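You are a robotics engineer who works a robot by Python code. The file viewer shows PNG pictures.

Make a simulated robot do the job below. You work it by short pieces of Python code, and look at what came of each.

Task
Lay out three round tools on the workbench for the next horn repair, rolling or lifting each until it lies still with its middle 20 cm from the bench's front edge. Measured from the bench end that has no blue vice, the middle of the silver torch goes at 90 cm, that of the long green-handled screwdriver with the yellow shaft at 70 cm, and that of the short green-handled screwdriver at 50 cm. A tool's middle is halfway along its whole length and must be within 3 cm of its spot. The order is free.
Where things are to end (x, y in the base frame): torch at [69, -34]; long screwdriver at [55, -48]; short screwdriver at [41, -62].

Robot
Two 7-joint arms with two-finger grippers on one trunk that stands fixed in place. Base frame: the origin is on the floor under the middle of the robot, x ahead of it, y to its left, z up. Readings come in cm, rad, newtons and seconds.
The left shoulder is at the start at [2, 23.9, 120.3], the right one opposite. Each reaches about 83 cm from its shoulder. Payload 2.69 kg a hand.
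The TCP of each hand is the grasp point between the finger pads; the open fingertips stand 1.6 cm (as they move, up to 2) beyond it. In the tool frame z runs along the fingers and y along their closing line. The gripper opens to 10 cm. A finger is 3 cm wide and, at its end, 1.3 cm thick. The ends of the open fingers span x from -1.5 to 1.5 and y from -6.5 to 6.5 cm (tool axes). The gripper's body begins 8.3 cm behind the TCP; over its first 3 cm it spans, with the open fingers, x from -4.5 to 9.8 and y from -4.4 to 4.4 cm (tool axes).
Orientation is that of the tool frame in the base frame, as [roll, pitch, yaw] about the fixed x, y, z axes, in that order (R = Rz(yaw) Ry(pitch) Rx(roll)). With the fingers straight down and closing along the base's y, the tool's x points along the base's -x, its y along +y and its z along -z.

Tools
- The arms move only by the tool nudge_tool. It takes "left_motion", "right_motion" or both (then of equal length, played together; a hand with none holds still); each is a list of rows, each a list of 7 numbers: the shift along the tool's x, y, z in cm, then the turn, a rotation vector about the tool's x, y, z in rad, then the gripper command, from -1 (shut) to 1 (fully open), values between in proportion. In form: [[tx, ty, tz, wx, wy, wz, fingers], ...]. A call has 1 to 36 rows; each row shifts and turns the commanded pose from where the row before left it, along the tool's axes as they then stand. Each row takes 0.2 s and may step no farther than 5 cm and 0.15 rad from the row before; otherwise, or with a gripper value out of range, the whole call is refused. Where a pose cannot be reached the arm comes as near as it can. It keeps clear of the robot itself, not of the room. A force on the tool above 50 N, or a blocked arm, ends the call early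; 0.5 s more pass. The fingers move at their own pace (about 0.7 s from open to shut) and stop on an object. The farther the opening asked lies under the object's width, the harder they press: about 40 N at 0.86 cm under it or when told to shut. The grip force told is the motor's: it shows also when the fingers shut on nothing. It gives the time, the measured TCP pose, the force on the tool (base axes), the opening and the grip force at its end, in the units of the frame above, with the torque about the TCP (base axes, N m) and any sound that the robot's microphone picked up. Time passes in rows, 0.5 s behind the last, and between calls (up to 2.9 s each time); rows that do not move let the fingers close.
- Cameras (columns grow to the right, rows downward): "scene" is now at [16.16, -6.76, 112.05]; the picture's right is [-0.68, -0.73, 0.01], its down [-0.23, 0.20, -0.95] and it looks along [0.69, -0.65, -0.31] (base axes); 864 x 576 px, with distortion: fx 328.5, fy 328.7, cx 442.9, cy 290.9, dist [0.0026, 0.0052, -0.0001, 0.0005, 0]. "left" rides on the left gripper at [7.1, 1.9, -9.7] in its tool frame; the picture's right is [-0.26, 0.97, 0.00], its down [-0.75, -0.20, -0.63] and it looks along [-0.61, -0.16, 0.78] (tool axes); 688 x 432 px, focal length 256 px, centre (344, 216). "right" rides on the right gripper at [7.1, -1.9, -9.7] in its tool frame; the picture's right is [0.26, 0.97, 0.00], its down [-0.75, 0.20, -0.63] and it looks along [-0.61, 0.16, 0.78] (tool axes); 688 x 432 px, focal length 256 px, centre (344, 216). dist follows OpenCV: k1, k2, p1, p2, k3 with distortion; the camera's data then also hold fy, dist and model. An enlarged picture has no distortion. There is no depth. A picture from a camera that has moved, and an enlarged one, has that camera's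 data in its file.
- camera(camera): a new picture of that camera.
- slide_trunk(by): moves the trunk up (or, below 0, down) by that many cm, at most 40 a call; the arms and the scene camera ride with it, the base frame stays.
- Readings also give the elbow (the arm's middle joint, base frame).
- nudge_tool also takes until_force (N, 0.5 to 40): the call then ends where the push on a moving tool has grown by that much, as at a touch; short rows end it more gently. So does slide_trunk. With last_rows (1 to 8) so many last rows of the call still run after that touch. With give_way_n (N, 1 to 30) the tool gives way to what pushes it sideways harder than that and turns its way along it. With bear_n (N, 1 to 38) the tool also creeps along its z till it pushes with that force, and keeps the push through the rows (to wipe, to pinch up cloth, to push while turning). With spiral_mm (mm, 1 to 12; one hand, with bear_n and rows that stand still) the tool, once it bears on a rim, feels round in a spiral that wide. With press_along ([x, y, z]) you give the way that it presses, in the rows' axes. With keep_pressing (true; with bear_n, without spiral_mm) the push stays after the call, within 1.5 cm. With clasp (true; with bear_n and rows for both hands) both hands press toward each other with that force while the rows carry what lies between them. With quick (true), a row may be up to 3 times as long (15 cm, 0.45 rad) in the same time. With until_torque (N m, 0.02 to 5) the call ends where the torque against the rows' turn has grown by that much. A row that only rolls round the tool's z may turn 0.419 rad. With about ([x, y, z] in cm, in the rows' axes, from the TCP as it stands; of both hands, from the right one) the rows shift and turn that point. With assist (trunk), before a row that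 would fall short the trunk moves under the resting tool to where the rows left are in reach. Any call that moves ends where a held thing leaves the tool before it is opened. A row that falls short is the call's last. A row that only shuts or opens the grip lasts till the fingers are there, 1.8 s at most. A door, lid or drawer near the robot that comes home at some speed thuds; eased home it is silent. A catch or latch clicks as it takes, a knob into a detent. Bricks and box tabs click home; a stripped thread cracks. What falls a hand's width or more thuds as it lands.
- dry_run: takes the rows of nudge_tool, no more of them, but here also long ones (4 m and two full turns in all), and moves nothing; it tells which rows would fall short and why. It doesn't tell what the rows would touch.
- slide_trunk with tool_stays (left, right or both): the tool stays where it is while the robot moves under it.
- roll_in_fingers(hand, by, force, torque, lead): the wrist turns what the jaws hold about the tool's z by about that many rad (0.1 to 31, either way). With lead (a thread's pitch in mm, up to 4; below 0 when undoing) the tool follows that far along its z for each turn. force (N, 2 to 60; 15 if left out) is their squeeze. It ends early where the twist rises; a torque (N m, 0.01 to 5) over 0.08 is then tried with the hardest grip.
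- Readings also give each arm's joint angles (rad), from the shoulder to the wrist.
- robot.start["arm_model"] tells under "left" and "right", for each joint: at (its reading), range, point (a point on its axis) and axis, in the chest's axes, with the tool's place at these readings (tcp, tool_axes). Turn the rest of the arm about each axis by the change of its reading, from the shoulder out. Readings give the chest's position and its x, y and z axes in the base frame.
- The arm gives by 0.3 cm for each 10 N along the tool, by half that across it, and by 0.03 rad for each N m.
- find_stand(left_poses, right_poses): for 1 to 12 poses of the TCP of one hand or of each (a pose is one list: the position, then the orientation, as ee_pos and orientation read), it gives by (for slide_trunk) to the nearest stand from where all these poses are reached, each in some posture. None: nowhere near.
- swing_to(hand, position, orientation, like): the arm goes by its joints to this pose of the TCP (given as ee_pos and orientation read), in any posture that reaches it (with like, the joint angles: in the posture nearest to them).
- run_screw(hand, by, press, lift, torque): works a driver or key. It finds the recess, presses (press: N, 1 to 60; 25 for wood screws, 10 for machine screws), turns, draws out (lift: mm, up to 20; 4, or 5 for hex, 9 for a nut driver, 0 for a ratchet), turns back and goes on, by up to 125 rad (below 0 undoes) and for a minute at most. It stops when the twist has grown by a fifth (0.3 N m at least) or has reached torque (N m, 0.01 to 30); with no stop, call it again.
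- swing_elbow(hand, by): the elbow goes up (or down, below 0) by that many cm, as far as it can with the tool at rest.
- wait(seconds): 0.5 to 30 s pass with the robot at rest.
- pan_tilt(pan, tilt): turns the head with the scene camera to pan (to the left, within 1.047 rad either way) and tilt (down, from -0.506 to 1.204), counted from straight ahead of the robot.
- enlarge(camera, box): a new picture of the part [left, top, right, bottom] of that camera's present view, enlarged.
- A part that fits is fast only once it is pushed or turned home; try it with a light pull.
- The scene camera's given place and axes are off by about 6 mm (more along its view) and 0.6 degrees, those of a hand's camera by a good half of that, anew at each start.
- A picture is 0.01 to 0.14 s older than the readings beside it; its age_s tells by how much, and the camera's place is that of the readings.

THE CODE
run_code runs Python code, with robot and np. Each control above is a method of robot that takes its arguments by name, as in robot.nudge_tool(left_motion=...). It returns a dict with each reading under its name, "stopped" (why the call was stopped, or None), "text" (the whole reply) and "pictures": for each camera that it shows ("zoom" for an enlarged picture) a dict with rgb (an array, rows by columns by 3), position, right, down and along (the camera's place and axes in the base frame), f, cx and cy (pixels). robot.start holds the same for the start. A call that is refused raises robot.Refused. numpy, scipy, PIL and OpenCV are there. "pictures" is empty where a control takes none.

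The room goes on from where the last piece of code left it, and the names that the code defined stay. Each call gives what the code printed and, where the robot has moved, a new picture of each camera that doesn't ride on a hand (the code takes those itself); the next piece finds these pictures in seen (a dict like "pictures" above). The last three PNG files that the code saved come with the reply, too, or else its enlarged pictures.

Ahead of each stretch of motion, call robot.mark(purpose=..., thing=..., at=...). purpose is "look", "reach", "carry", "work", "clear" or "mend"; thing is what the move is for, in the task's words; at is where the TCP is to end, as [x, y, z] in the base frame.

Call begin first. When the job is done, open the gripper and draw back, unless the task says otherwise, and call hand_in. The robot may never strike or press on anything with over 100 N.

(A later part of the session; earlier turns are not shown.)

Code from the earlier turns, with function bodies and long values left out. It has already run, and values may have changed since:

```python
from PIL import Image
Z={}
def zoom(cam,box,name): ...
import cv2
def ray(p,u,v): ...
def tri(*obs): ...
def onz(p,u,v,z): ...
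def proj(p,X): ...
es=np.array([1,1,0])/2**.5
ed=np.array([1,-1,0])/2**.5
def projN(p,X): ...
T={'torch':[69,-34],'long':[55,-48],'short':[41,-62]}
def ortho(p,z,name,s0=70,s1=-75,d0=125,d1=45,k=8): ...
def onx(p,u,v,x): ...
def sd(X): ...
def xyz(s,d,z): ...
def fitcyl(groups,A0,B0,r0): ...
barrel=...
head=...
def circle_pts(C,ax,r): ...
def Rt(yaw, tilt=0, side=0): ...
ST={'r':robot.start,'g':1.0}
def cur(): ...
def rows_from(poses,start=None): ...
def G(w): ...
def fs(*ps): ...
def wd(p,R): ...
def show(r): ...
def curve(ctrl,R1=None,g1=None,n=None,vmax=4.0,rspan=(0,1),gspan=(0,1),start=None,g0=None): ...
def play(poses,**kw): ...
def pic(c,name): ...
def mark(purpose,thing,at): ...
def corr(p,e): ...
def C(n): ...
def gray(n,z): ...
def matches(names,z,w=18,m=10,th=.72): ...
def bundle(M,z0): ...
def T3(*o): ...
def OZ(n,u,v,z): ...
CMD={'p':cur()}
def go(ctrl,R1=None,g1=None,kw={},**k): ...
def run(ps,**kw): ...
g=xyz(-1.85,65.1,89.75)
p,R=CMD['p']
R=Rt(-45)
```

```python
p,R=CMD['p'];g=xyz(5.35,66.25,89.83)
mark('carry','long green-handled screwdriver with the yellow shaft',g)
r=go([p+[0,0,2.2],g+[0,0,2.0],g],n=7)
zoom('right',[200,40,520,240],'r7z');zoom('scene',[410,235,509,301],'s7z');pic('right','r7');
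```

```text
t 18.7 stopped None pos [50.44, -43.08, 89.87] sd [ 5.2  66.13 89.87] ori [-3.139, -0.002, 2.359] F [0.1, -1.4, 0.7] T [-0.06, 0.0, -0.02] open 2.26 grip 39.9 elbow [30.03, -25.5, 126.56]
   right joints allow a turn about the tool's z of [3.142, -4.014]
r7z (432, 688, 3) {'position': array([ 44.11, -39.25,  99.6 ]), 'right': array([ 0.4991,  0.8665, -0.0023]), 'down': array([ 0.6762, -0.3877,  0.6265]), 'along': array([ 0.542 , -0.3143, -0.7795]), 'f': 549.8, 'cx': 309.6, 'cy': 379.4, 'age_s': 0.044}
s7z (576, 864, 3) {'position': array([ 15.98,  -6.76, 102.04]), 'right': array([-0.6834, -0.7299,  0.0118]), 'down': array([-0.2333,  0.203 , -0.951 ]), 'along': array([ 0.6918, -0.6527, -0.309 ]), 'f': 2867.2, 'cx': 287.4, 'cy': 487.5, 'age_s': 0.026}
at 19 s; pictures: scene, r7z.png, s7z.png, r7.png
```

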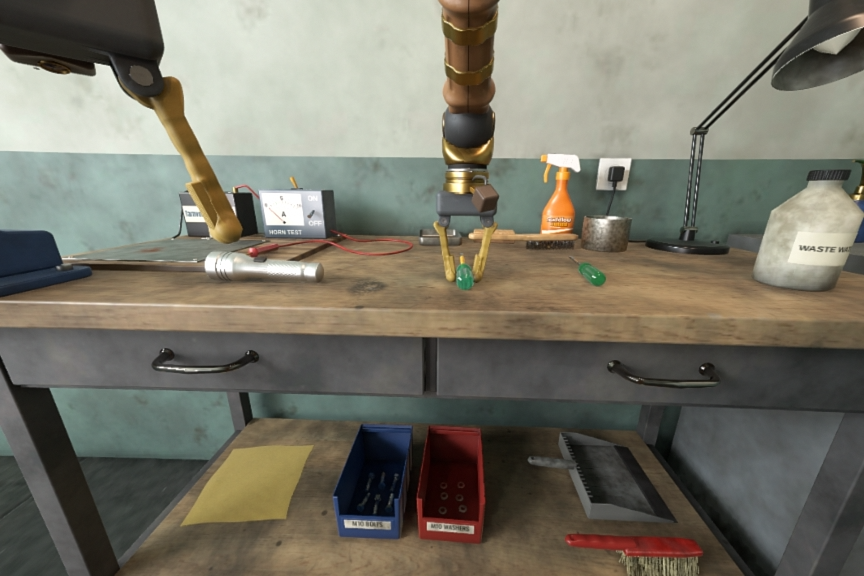

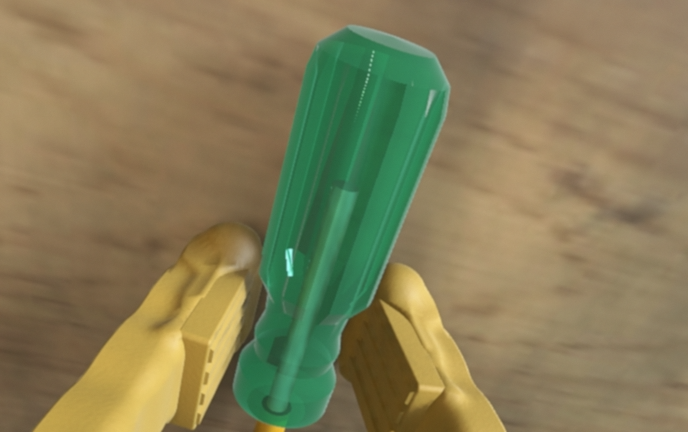

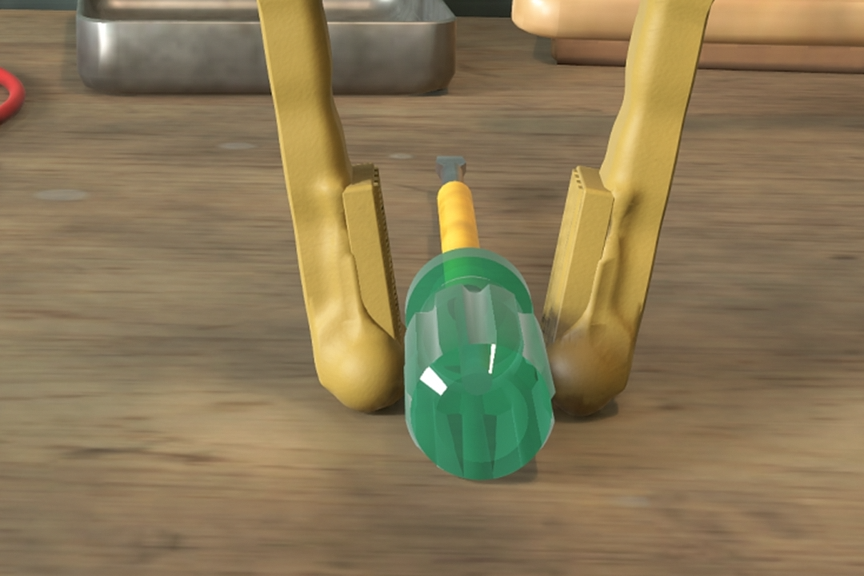

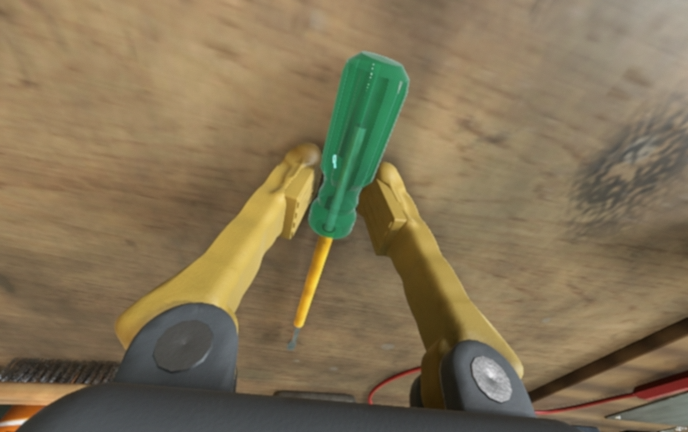

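```python
cz={id(Z[n]):C(n) for n in ['s_torch','l_torch','r_torch']}
A,B,rr,e=fitcyl([[(cz[id(p)],u,v) for p,u,v in g_] for g_ in (barrel,head)],xyz(27,63.7,89.4),xyz(43,63.6,90.2),[1.5,2.2]);print('torch',sd(A),sd(B),rr,e)
print('tail',T3(('s_torch',731,305),('r_torch',244,110)),'button',T3(('s_torch',405,236),('l_torch',330,241),('r_torch',347,253)))
ax=(B-A)/np.linalg.norm(B-A);print('yaw',np.degrees(np.arctan2(ax[1],ax[0])))
ims=[]
for nm in ['s_torch','l_torch','r_torch']:
    p=C(nm);im=p['rgb'].copy()
    for t,rad in [(0,rr[0]),(8,rr[0]),(16,rr[1])]:
        u,v=projN(p,circle_pts(A+t*ax,ax,rad));cv2.polylines(im,[np.c_[u,v].round().astype(np.int32)],True,(255,0,255),1)
    ims.append(cv2.resize(im,(688,432)))
Image.fromarray(np.vstack(ims)).save('fit.png')
sh=np.array([1.87,-23.8,110.25])
for t,sv in [(22,-3),(25,-3),(27,-3),(28,0),(30,0)]:
    gp=xyz(34,63.6,90.4);Rg=Rt(46,t,sv);pl=xyz(24.2,72.3,90.4);Rp=Rt(26,t,sv)
    pln=[(xyz(5.3,66,96),Rt(-45),0),(xyz(31,63.6,97),Rg,0),(gp,Rg,0),(xyz(27,64,92.4),Rg,0),(pl,Rp,0)]
    print(t,sv,wd(gp,Rg),wd(pl,Rp),fs((gp,Rg),(pl,Rp)),robot.dry_run(right_motion=rows_from(pln))['text'])
```

```text
torch [27.   64.09 89.14] [43.   63.57 90.25] [1.46 2.14] 0.18
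tail (array([27.2 , 63.7 , 89.45]), [0.12, 0.12]) button (array([35.8 , 63.14, 91.48]), [0.03, 0.03, 0.05])
yaw 46.872263744372106
22 -3 (61.1, 61.1) (60.4, 60.4) by: None every row is in reach
25 -3 (60.5, 60.5) (59.6, 59.6) by: None every row is in reach
27 -3 (60.1, 60.1) (59.1, 59.1) by: None every row is in reach
28 0 (60.6, 60.6) (59.5, 59.5) by: None every row is in reach
30 0 (60.2, 60.2) (59.1, 59.0) by: None every row is in reach
at 19 s; pictures: scene, fit.png
```

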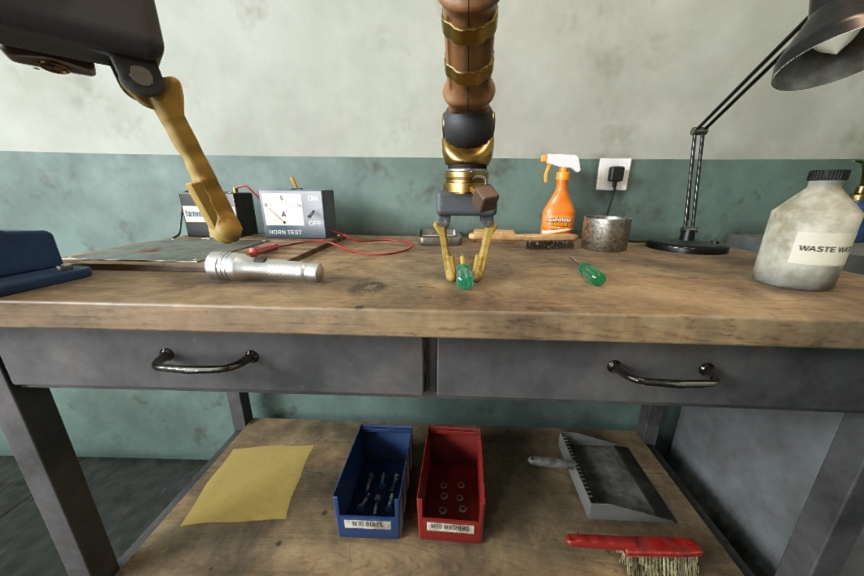

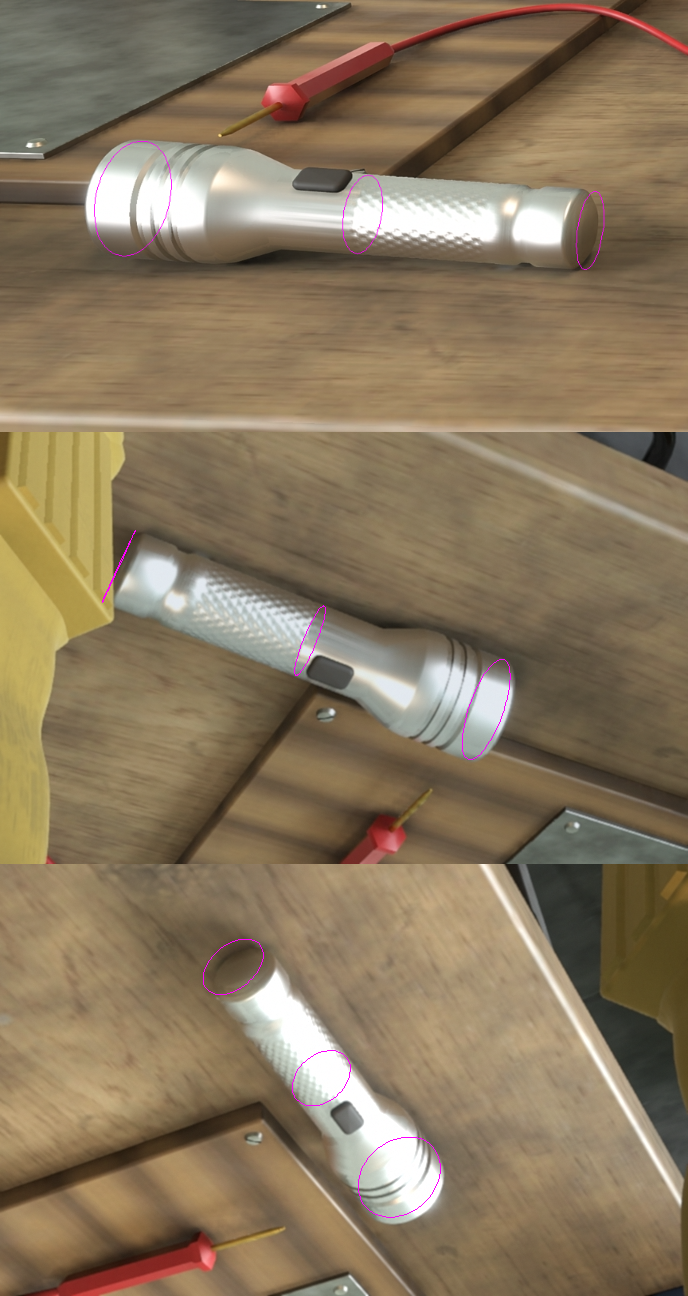

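```python
p,R=CMD['p']
mark('clear','long green-handled screwdriver with the yellow shaft',p+[0,0,3])
r=run([(p+[0,0,z],R,G(w)) for z,w in [(0.0,2.3),(.04,2.8),(.14,3.5),(.3,4.3),(.7,5),(1.7,5.2),(3,5.2)]])
gp=xyz(34,63.6,90.4);Rg=Rt(45.5,25,-3)
mark('reach','silver torch',gp)
p,R=CMD['p']
ps=curve([p+[0,0,4]+3*es,gp+[0,0,10]-4*es,gp+[0,0,4.5]-0.8*es],Rg,G(5.4),start=CMD['p'],rspan=(.02,1))
d=robot.dry_run(right_motion=rows_from(ps,CMD['p']))['text'];print(len(ps),d)
if r['stopped'] is None and 'every row' in d:
    run(ps)
pic('right','r8');zoom('scene',[180,190,360,310],'s8z');
```

```text
t 21.2 stopped None pos [50.52, -43.28, 92.83] sd [ 5.12 66.33 92.83] ori [-3.137, -0.007, 2.357] F [0.2, 0.4, -0.2] T [0.01, 0.0, -0.01] open 5.24 grip 0.0 elbow [29.39, -25.03, 127.99]
   right joints allow a turn about the tool's z of [3.142, -3.84]
19 every row is in reach
t 25.4 stopped None pos [68.19, -21.63, 94.97] sd [32.92 63.51 94.97] ori [-3.091, 0.43, -2.326] F [0.4, 0.2, 0.1] T [-0.01, 0.0, 0.0] open 5.24 grip 0.0 elbow [31.62, -24.13, 123.81]
   right joints allow a turn about the tool's z of [4.189, -2.094]
s8z (576, 864, 3) {'position': array([ 16.01,  -6.77, 102.  ]), 'right': array([-0.6834, -0.73  ,  0.0119]), 'down': array([-0.2335,  0.2031, -0.9509]), 'along': array([ 0.6917, -0.6526, -0.3093]), 'f': 1578.5, 'cx': 1261.1, 'cy': 484.1, 'age_s': 0.04}
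at 25 s; pictures: scene, r8.png, s8z.png
```

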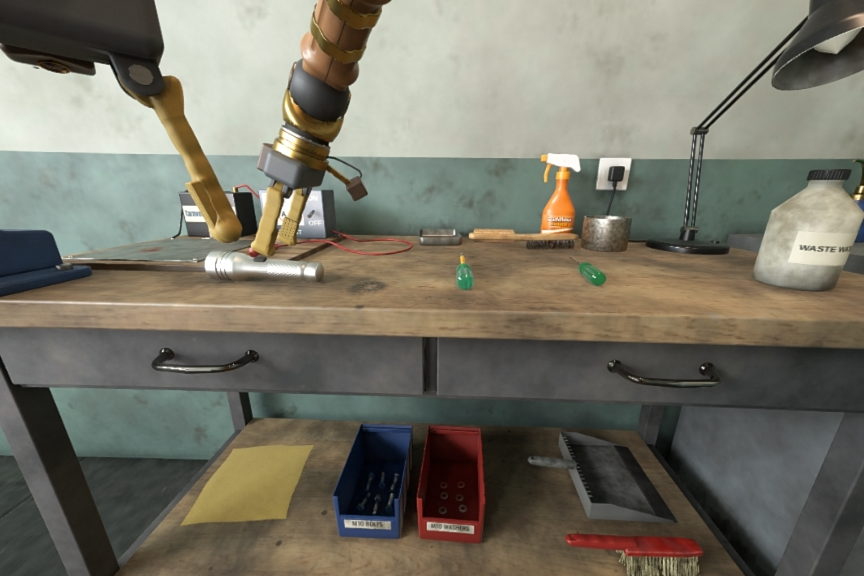

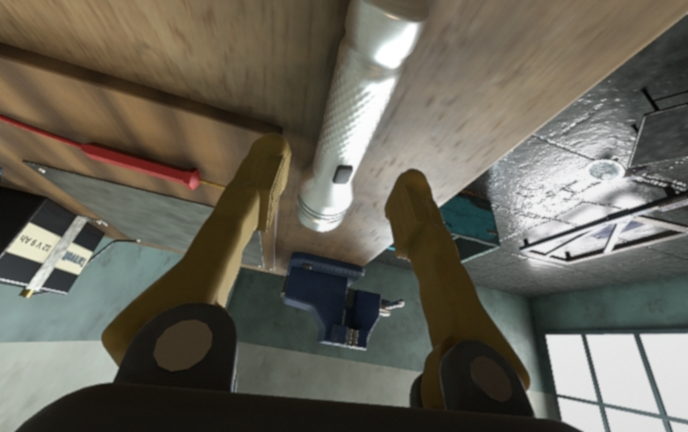

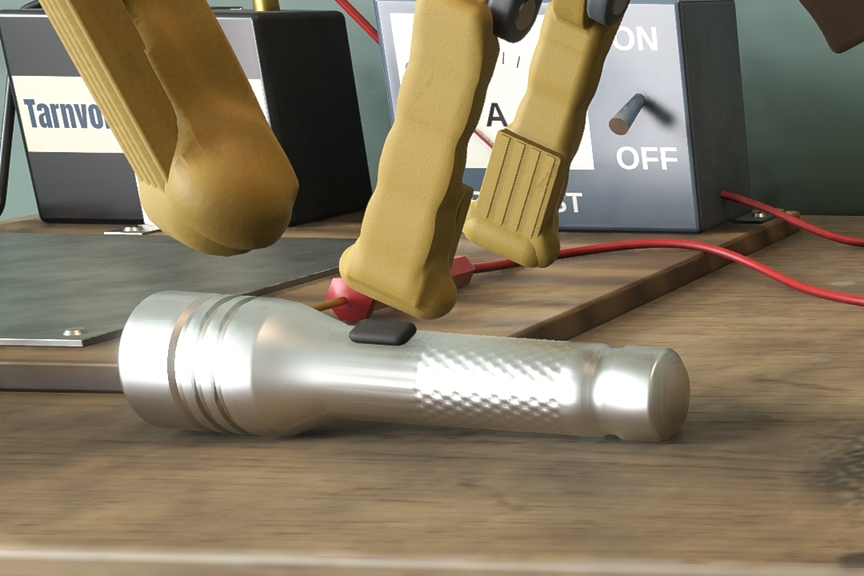

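```python
zoom('right',[160,0,542,240],'r8z')
p=C('r8z');im=p['rgb'].copy()
for t,rad in [(0.2,rr[0]),(3,rr[0]),(8,rr[0]),(16.2,rr[1])]:
    u,v=projN(p,circle_pts(A+t*ax,ax,rad));cv2.polylines(im,[np.c_[u,v].round().astype(np.int32)],True,(255,0,255),1)
Image.fromarray(im).save('r8fit.png')
print('button',T3(('s_torch',405,236),('l_torch',330,241),('r_torch',347,253),('r8',343,175)),OZ('r8',343,175,91.48))
ortho(C('r8'),89.7,'o_r8.png',s0=50,s1=20,d0=75,d1=52,k=30);
```

```text
r8z (432, 688, 3) {'position': array([ 62.01, -30.35, 101.  ]), 'right': array([-0.85  ,  0.5043, -0.1523]), 'down': array([0.1212, 0.4685, 0.8751]), 'along': array([ 0.5127,  0.7254, -0.4594]), 'f': 460.3, 'cx': 331.4, 'cy': 388.8, 'age_s': 0.024}
button (array([35.89, 63.23, 91.47]), [0.07, 0.11, 0.05, 0.17]) [36.14 63.28 91.48]
at 25 s; pictures: r8z.png, r8fit.png, o_r8.png
```

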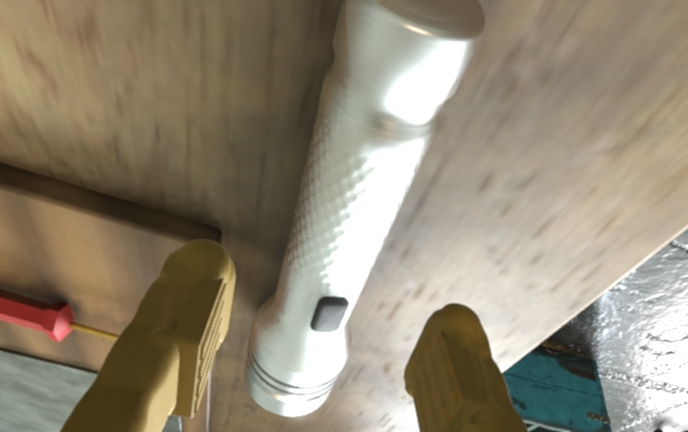

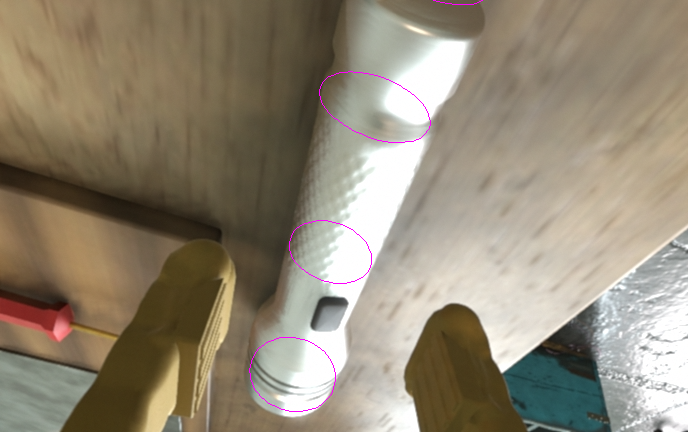

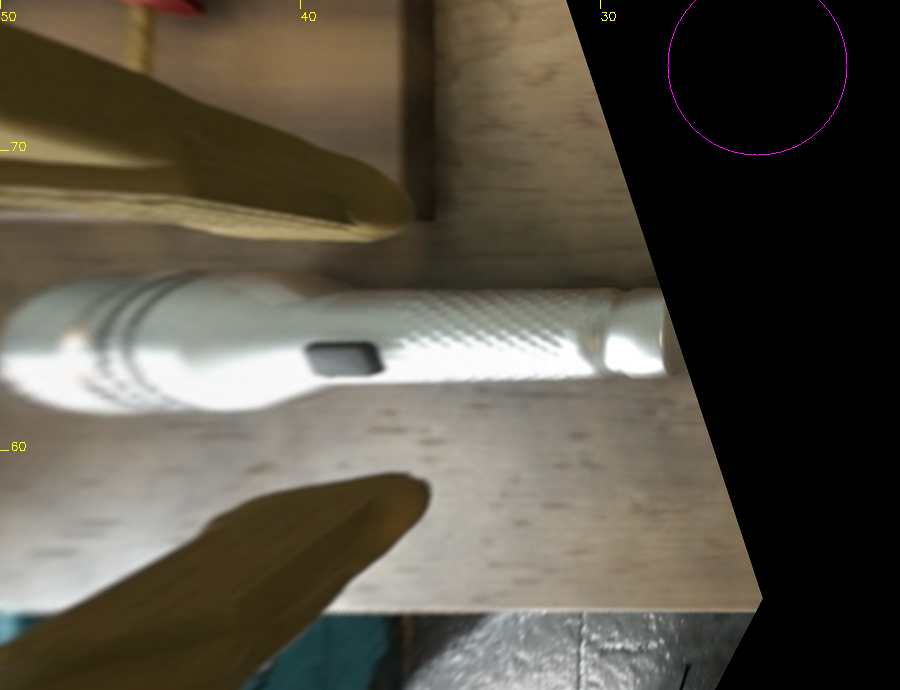

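```python
print(np.degrees((cur()[1]*CMD['p'][1].inv()).as_rotvec()).round(2))
gp=xyz(34.25,63.85,90.4);Rg=Rt(46,25,-3)
mark('reach','silver torch',gp)
r=go([gp+[0,0,2.5],gp+[0,0,.6]],Rg,G(4.8),n=5)
r=run([(gp+[0,0,z],Rg,G(w)) for z,w in [(.35,4.3),(.15,3.9),(0,3.9)]],until_force=3)
p,R=CMD['p']
r=run([(p,R,G(3.2)),(p,R,G(1.6))])
zoom('right',[160,20,542,260],'r9z');zoom('scene',[190,205,340,305],'s9z');
```

```text
[0.02 0.5  0.  ]
t 26.7 stopped None pos [69.03, -20.91, 90.89] sd [34.03 63.6  90.89] ori [-3.094, 0.428, -2.315] F [0.0, -0.2, 0.4] T [-0.02, -0.02, 0.01] open 4.95 grip 0.0 elbow [32.69, -24.05, 120.81]
   right joints allow a turn about the tool's z of [4.189, -2.094]
t 27.9 stopped None pos [69.21, -21.28, 90.4] sd [33.89 63.99 90.4 ] ori [-3.095, 0.435, -2.315] F [1.2, 0.0, -0.8] T [0.01, 0.05, -0.02] open 3.92 grip 0.0 elbow [32.73, -24.45, 120.3]
   right joints allow a turn about the tool's z of [4.189, -2.094]
t 28.8 stopped None pos [69.16, -21.23, 90.38] sd [33.89 63.92 90.38] ori [-3.098, 0.428, -2.321] F [-0.1, 0.1, -1.0] T [-0.03, 0.01, -0.04] open 2.87 grip 39.7 elbow [32.88, -23.99, 120.32]
   left_mean force [0.0, -0.13, -0.19]
   right_mean force [-0.01, -0.2, 0.03]
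   right joints allow a turn about the tool's z of [4.189, -2.094]
r9z (432, 688, 3) {'position': array([ 63.12, -29.82,  96.31]), 'right': array([-0.8536,  0.4998, -0.1473]), 'down': array([0.1228, 0.4678, 0.8753]), 'along': array([ 0.5063,  0.7289, -0.4607]), 'f': 460.3, 'cx': 331.4, 'cy': 352.8, 'age_s': 0.014}
s9z (576, 864, 3) {'position': array([ 16.01,  -6.77, 102.  ]), 'right': array([-0.6834, -0.7299,  0.0119]), 'down': array([-0.2335,  0.2031, -0.9509]), 'along': array([ 0.6917, -0.6526, -0.3092]), 'f': 1894.4, 'cx': 1456.2, 'cy': 494.7, 'age_s': 0.03}
at 29 s; pictures: scene, r9z.png, s9z.png
```

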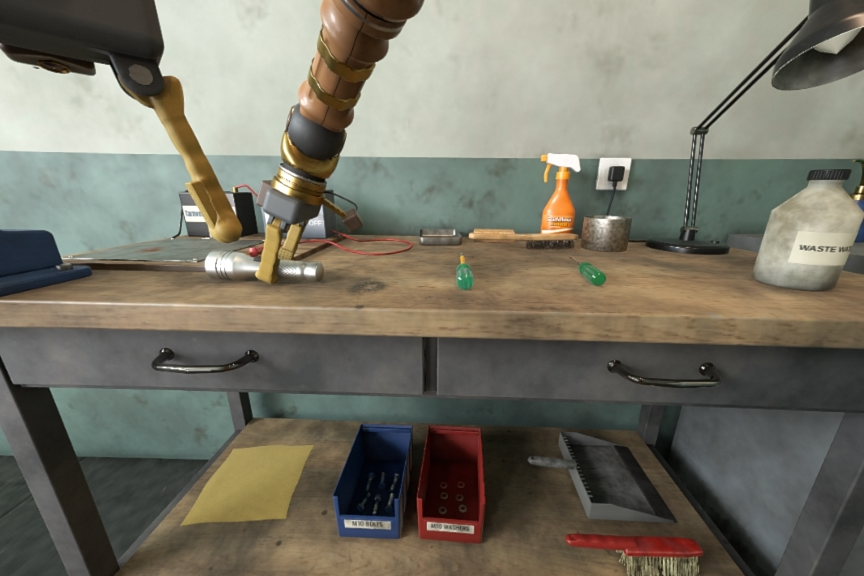

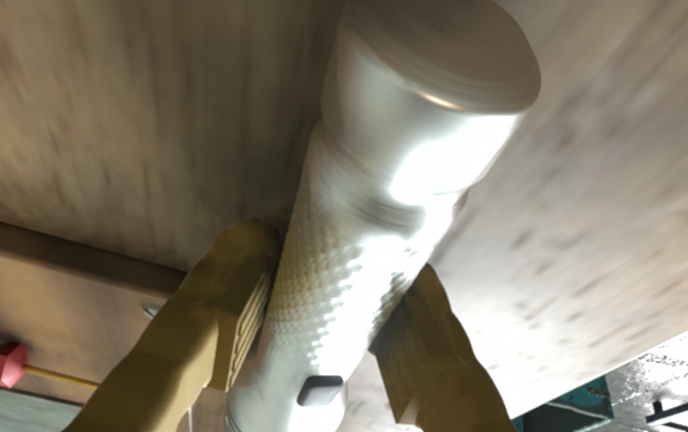

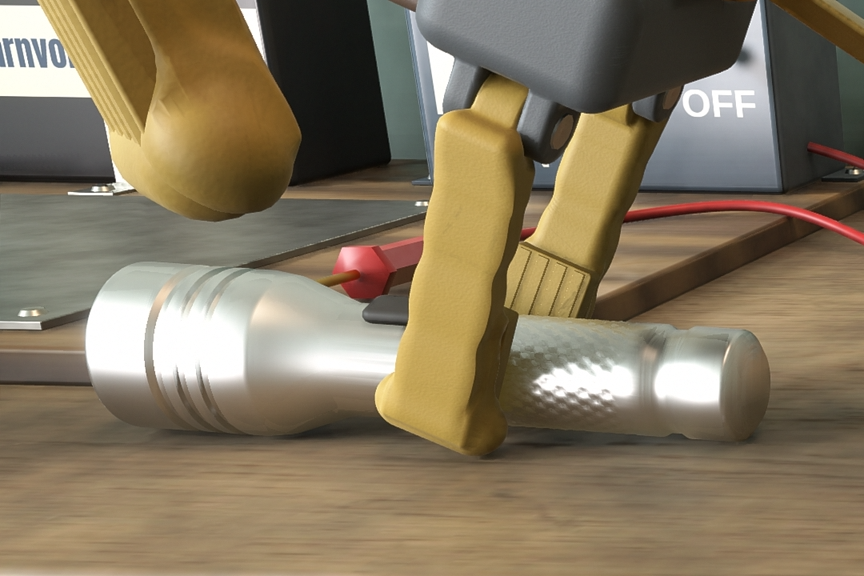

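```python
p,R=CMD['p'];g=xyz(24.05,72.45,90.4);Rp=Rt(31,25,-3)
ps=curve([p+[0,0,3.2],xyz(24.5,62.8,92.2),xyz(24.05,71.5,93.4),g+[0,0,.4]],Rp,start=CMD['p'],n=11,rspan=(.35,.92))
cl=[]
for q,Q,_ in ps:
    dR=Q*R.inv()
    pts=[sd(q+dR.apply(a*es+2.2*ed)) for a in np.linspace(4,9.3,6)]
    cl.append(round(min(np.hypot(max(37.4-x[0],0),max(68-x[1],0)) for x in pts),1))
print(cl,[round(q[2]-90.4,1) for q,_,_ in ps])
d=robot.dry_run(right_motion=rows_from(ps,CMD['p']))['text'];print(d)
if min(cl)>1 and 'every row' in d:
    mark('carry','silver torch',g)
    r=run(ps)
    if r['stopped'] is None:
        r=run([(g+[0,0,z],Rp,ST['g']) for z in (.22,.08,-.03)],until_force=4)
zoom('right',[160,20,542,260],'r10z');zoom('scene',[260,205,410,305],'s10z');
```

```text
[np.float64(2.0), np.float64(2.0), np.float64(1.9), np.float64(1.5), np.float64(0.2), np.float64(1.8), np.float64(3.4), np.float64(4.4), np.float64(4.9), np.float64(4.9), np.float64(4.9)] [np.float64(0.3), np.float64(1.1), np.float64(1.7), np.float64(2.1), np.float64(2.2), np.float64(2.2), np.float64(2.1), np.float64(1.8), np.float64(1.3), np.float64(0.7), np.float64(0.4)]
every row is in reach
r10z (432, 688, 3) {'position': array([ 63.12, -29.82,  96.31]), 'right': array([-0.8536,  0.4998, -0.1473]), 'down': array([0.1228, 0.4678, 0.8753]), 'along': array([ 0.5063,  0.7289, -0.4607]), 'f': 460.3, 'cx': 331.4, 'cy': 352.8, 'age_s': 0.014}
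s10z (576, 864, 3) {'position': array([ 16.01,  -6.77, 102.  ]), 'right': array([-0.6834, -0.7299,  0.0119]), 'down': array([-0.2335,  0.2031, -0.9509]), 'along': array([ 0.6917, -0.6526, -0.3092]), 'f': 1892.9, 'cx': 1053.6, 'cy': 494.8, 'age_s': 0.03}
at 29 s; pictures: scene, r10z.png, s10z.png
```

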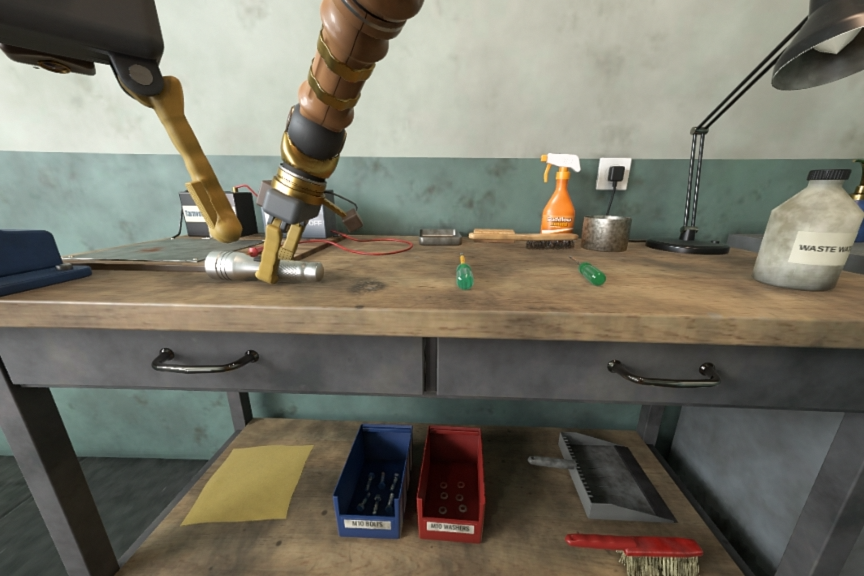

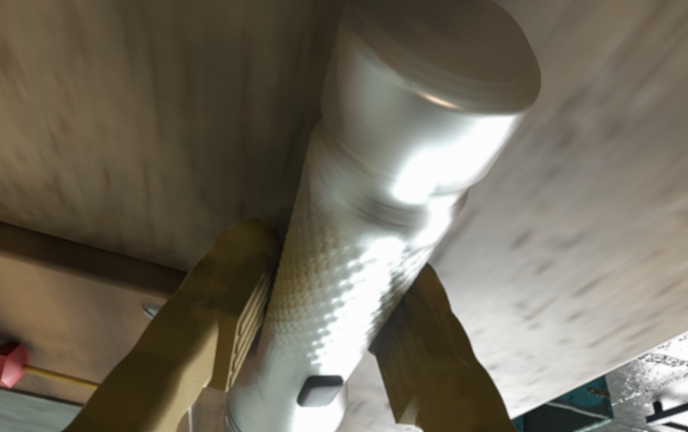

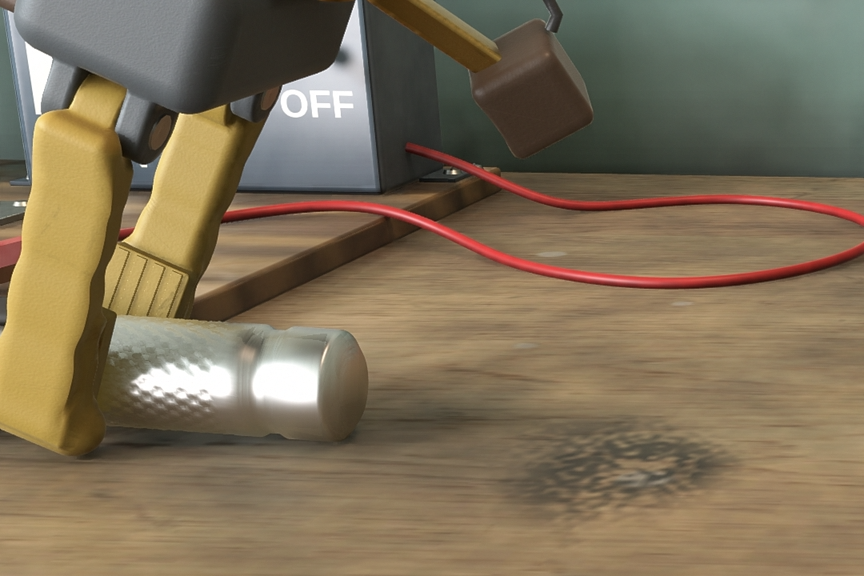

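```python
p,R=CMD['p']
ps=curve([p+[0,0,3.4],xyz(27,62.2,92.2),xyz(22.5,63.3,92.2),xyz(24.05,72,93.6),g+[0,0,.4]],Rp,start=CMD['p'],n=11,rspan=(.45,.92))
cl=[]
for q,Q,_ in ps:
    dR=Q*R.inv()
    pts=[sd(q+dR.apply(a*es+2.2*ed)) for a in np.linspace(4,9.3,6)]
    cl.append(round(float(min(np.hypot(max(37.4-x[0],0),max(68-x[1],0)) for x in pts)),1))
print(cl,[round(float(q[2]-90.4),1) for q,_,_ in ps])
d=robot.dry_run(right_motion=rows_from(ps,CMD['p']))['text'];print(d)
if min(cl)>1 and 'every row' in d:
    mark('carry','silver torch',g)
    r=run(ps)
    if r['stopped'] is None:
        r=run([(g+[0,0,z],Rp,ST['g']) for z in (.22,.08,-.03)],until_force=4)
zoom('right',[160,20,542,260],'r10z');zoom('scene',[260,205,410,305],'s10z');
```

```text
[2.0, 2.1, 2.3, 2.3, 1.8, 2.8, 4.2, 4.8, 5.0, 4.9, 4.9] [0.4, 1.2, 1.9, 2.1, 2.2, 2.2, 2.1, 1.9, 1.4, 0.7, 0.4]
every row is in reach
t 31.4 stopped None pos [68.06, -34.56, 90.81] sd [23.69 72.56 90.81] ori [-3.09, 0.431, -2.574] F [-0.2, -0.2, -1.8] T [0.0, 0.04, -0.02] open 2.87 grip 39.9 elbow [31.74, -29.99, 121.43]
   right joints allow a turn about the tool's z of [4.189, -2.094]
t 32.3 stopped None pos [68.02, -34.47, 90.37] sd [23.72 72.47 90.37] ori [-3.09, 0.431, -2.574] F [0.7, 0.4, -2.4] T [-0.04, 0.04, 0.0] open 2.87 grip 40.3 elbow [31.88, -29.96, 121.1]
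   right joints allow a turn about the tool's z of [4.189, -2.094]
r10z (432, 688, 3) {'position': array([ 59.86, -41.2 ,  96.36]), 'right': array([-0.6988,  0.6985, -0.1544]), 'down': array([0.2304, 0.4241, 0.8759]), 'along': array([ 0.6772,  0.5765, -0.4573]), 'f': 460.3, 'cx': 331.4, 'cy': 352.8, 'age_s': 0.021}
s10z (576, 864, 3) {'position': array([ 16.02,  -6.78, 102.13]), 'right': array([-0.6834, -0.73  ,  0.0119]), 'down': array([-0.2336,  0.2032, -0.9509]), 'along': array([ 0.6917, -0.6526, -0.3094]), 'f': 1892.9, 'cx': 1053.6, 'cy': 494.8, 'age_s': 0.037}
at 32 s; pictures: scene, r10z.png, s10z.png
```

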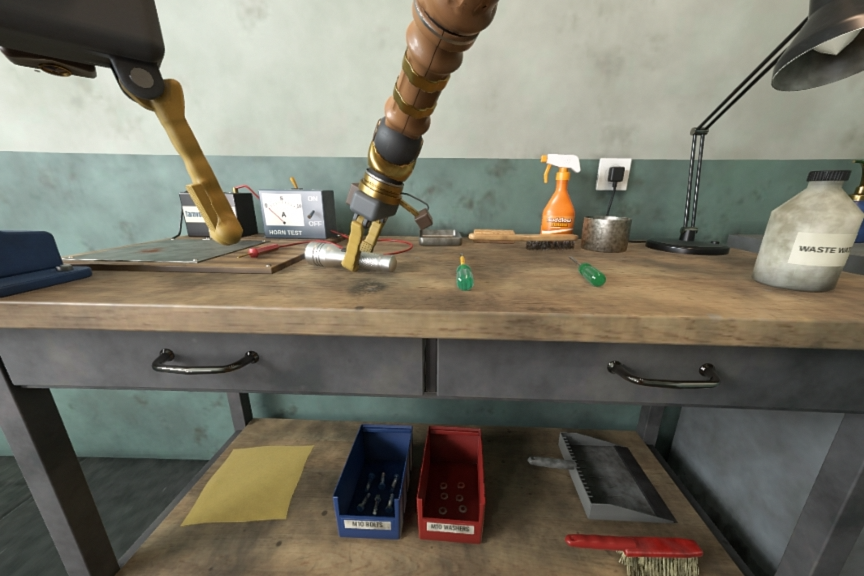

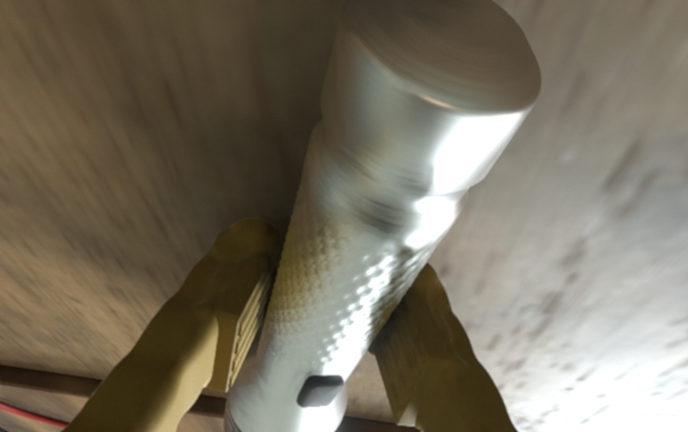

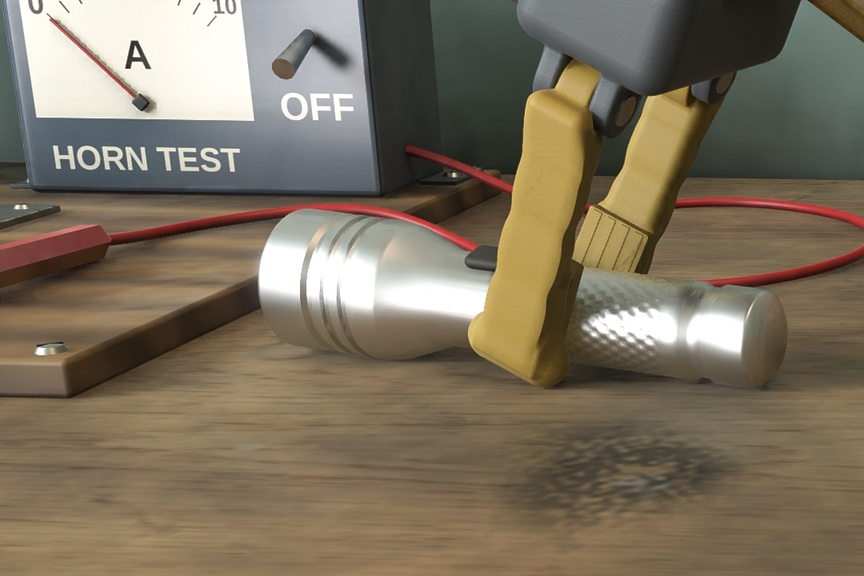

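```python
r=run([(g+[0,0,z],Rp,ST['g']) for z in (-.09,-.14)],until_force=3)
p,R=CMD['p']
mark('clear','silver torch',p+[0,0,.3])
r=run([(p+[0,0,z],R,G(w)) for z,w in [(0,2.4),(0,2.8),(0,3.2),(.06,3.6),(.16,4.2),(.3,5.0)]])
zoom('right',[160,20,542,260],'r11z');zoom('scene',[260,205,410,305],'s11z');
```

```text
t 33.0 stopped None pos [67.99, -34.48, 90.37] sd [23.7  72.46 90.37] ori [-3.088, 0.432, -2.573] F [0.6, -0.3, 0.0] T [0.01, -0.02, 0.04] open 2.87 grip 39.7 elbow [31.88, -29.96, 121.1]
   right joints allow a turn about the tool's z of [4.189, -2.094]
t 35.0 stopped None pos [68.0, -34.34, 90.33] sd [23.8  72.37 90.33] ori [-3.097, 0.431, -2.579] F [0.0, -0.1, 0.3] T [0.01, -0.02, 0.0] open 5.02 grip 0.1 elbow [32.01, -29.63, 121.2]
   right joints allow a turn about the tool's z of [4.189, -2.094]
r11z (432, 688, 3) {'position': array([ 59.87, -41.17,  96.4 ]), 'right': array([-0.6975,  0.7011, -0.148 ]), 'down': array([0.2365, 0.4203, 0.876 ]), 'along': array([ 0.6765,  0.5761, -0.4589]), 'f': 460.3, 'cx': 331.4, 'cy': 352.8, 'age_s': 0.027}
s11z (576, 864, 3) {'position': array([ 16.  ,  -6.77, 102.14]), 'right': array([-0.6834, -0.73  ,  0.0119]), 'down': array([-0.2334,  0.2031, -0.9509]), 'along': array([ 0.6917, -0.6526, -0.3092]), 'f': 1892.9, 'cx': 1053.6, 'cy': 494.8, 'age_s': 0.042}
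at 35 s; pictures: scene, r11z.png, s11z.png
```

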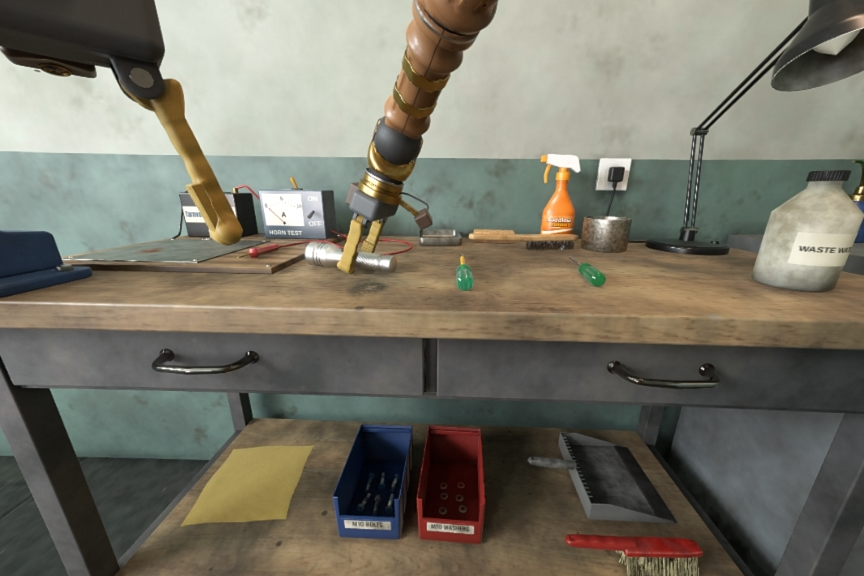

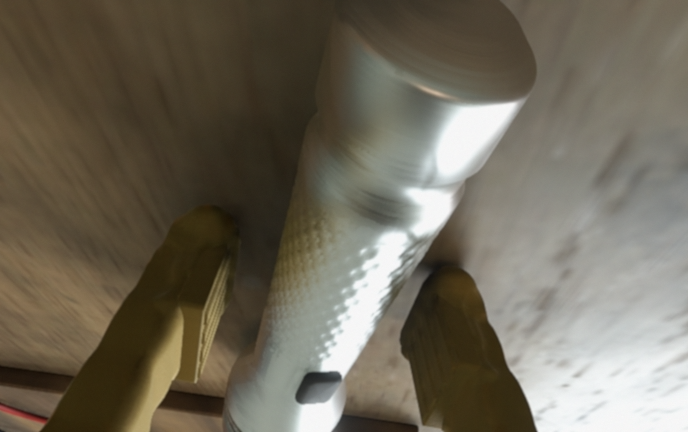

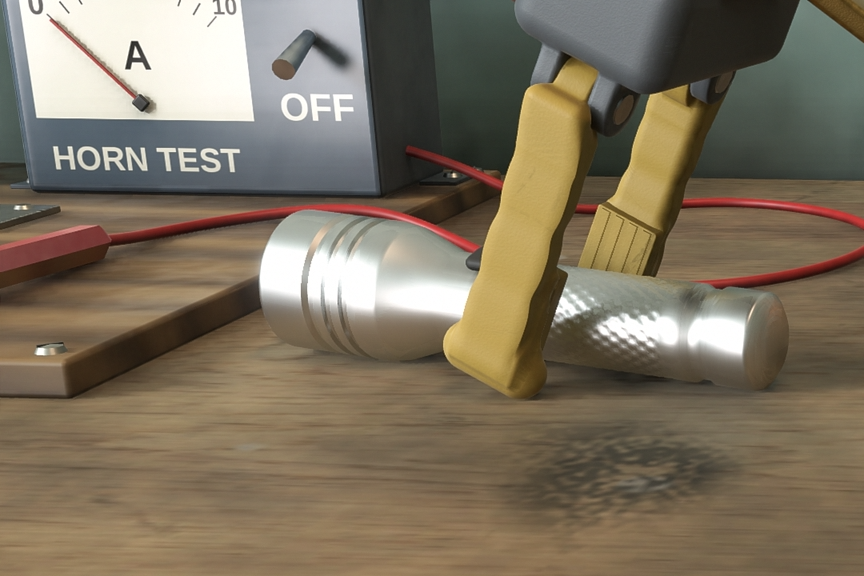

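```python
p,R=CMD['p'];end=xyz(11,61,111)
mark('clear','silver torch',end)
ps=curve([p-10*R.apply([0,0,1]),end],Rt(0,5),1.0,start=CMD['p'],rspan=(.2,1),gspan=(0,.5))
d=robot.dry_run(right_motion=rows_from(ps,CMD['p']))['text'];print(len(ps),d)
if 'every row' in d: run(ps)
pic('right','r12');zoom('scene',[280,215,415,305],'s12a');zoom('scene',[445,215,625,335],'s12b');
```

```text
11 every row is in reach
t 37.8 stopped None pos [50.82, -35.52, 110.88] sd [ 10.82  61.05 110.88] ori [-3.142, 0.087, -3.136] F [1.1, 0.5, 0.4] T [0.03, -0.02, -0.01] open 10.01 grip 0.1 elbow [20.85, -20.86, 136.43]
   right joints allow a turn about the tool's z of [1.745, -3.316]
s12a (576, 864, 3) {'position': array([ 15.99,  -6.76, 102.11]), 'right': array([-0.6834, -0.73  ,  0.0119]), 'down': array([-0.2334,  0.203 , -0.951 ]), 'along': array([ 0.6918, -0.6526, -0.3091]), 'f': 2103.5, 'cx': 1042.7, 'cy': 485.7, 'age_s': 0.014}
s12b (576, 864, 3) {'position': array([ 15.99,  -6.76, 102.11]), 'right': array([-0.6834, -0.73  ,  0.0119]), 'down': array([-0.2334,  0.203 , -0.951 ]), 'along': array([ 0.6918, -0.6526, -0.3091]), 'f': 1577.4, 'cx': -9.5, 'cy': 364.1, 'age_s': 0.014}
at 38 s; pictures: scene, r12.png, s12a.png, s12b.png
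```

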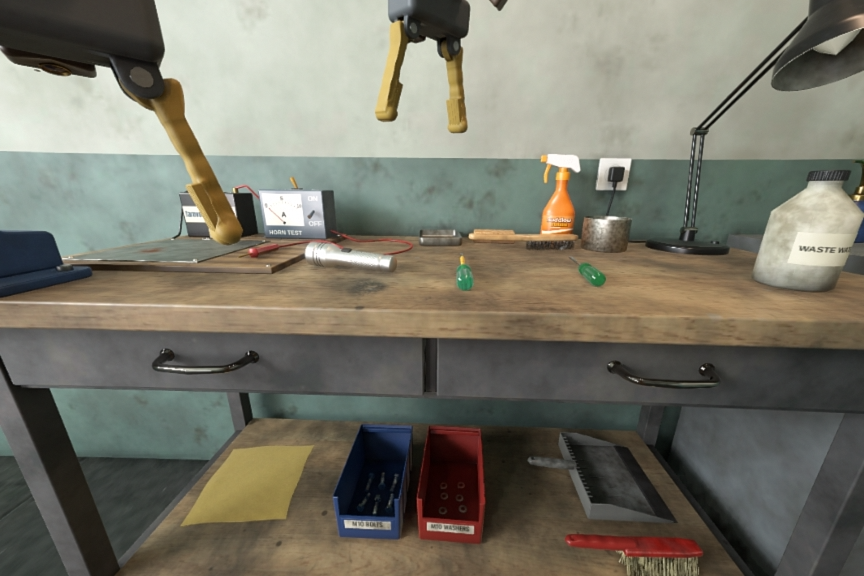

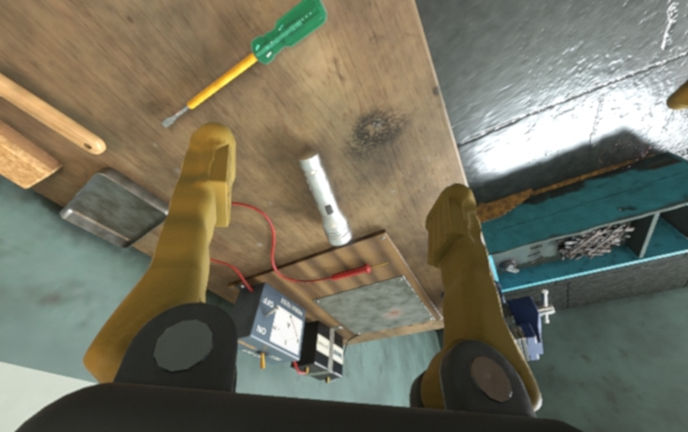

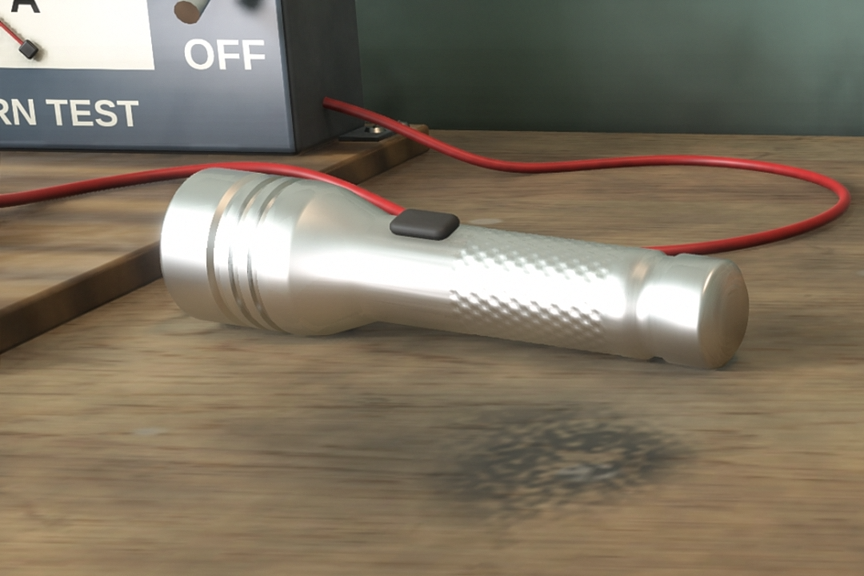

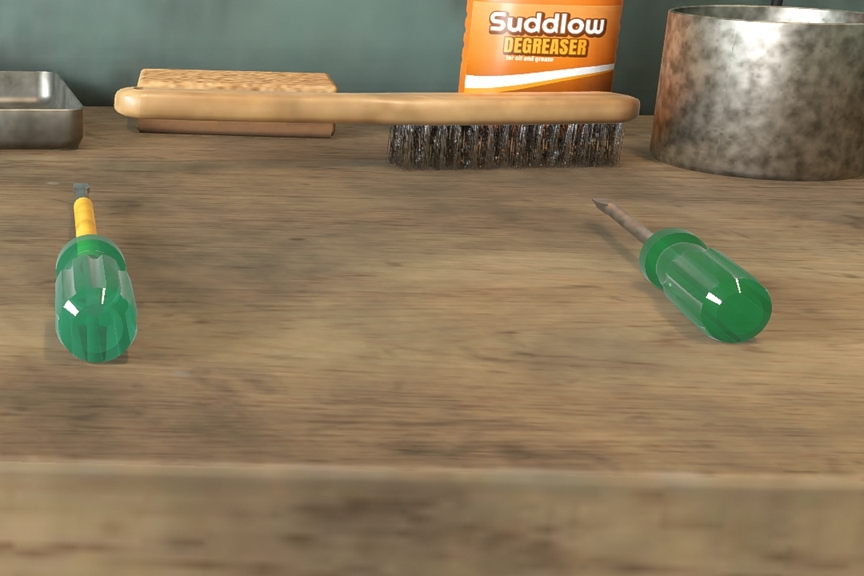

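```python
def rep(n,m):
    X=xyz(*m);print(n,'xy',X[:2].round(1),'off',np.linalg.norm(X[:2]-T[n]).round(1),'from end',round(m[0]+64.7,1),'from edge',round(m[1]-52.6,1))
tail,e1=T3(('r12',309,157),('s12a',726,313));btn,e2=T3(('r12',329,209),('s12a',425,221));hd=OZ('r12',341,238,90.2);print(tail,e1,btn,e2,hd)
u=(hd-tail)/np.linalg.norm(hd-tail);rep('torch',tail+8*u)
tip,e1=T3(('r12',165,125),('s12b',81,184));butt,e2=T3(('r12',322,8),('s12b',99,324));print(tip,e1,butt,e2);rep('long',(tip+butt)/2)
tip,e1=T3(('r4',280,308),('s12b',595,199));butt,e2=T3(('r4',350,109),('s12b',740,309));print(tip,e1,butt,e2,OZ('s12b',740,309,89.0));rep('short',(tip+butt)/2)
```

```text
[17.54 70.92 89.43] [0.36, 0.36] [25.83 72.57 91.39] [0.08, 0.08] [33.74 75.05 90.2 ]
torch xy [ 69.4 -33.7] off 0.5 from end 90.0 from edge 20.3
[ 5.28 84.86 88.65] [0.15, 0.15] [ 5.32 60.78 89.17] [0.23, 0.23]
long xy [ 55.2 -47.7] off 0.4 from end 70.0 from edge 20.2
[-16.54  82.53  88.89] [0.04, 0.04] [-15.22  64.45  89.02] [0.04, 0.04] [-15.23  64.57  89.  ]
short xy [ 40.7 -63.2] off 1.2 from end 48.8 from edge 20.9
at 38 s; pictures: none, as the robot has not moved
```

Request:
hand_in()

```text
Handed in.
```

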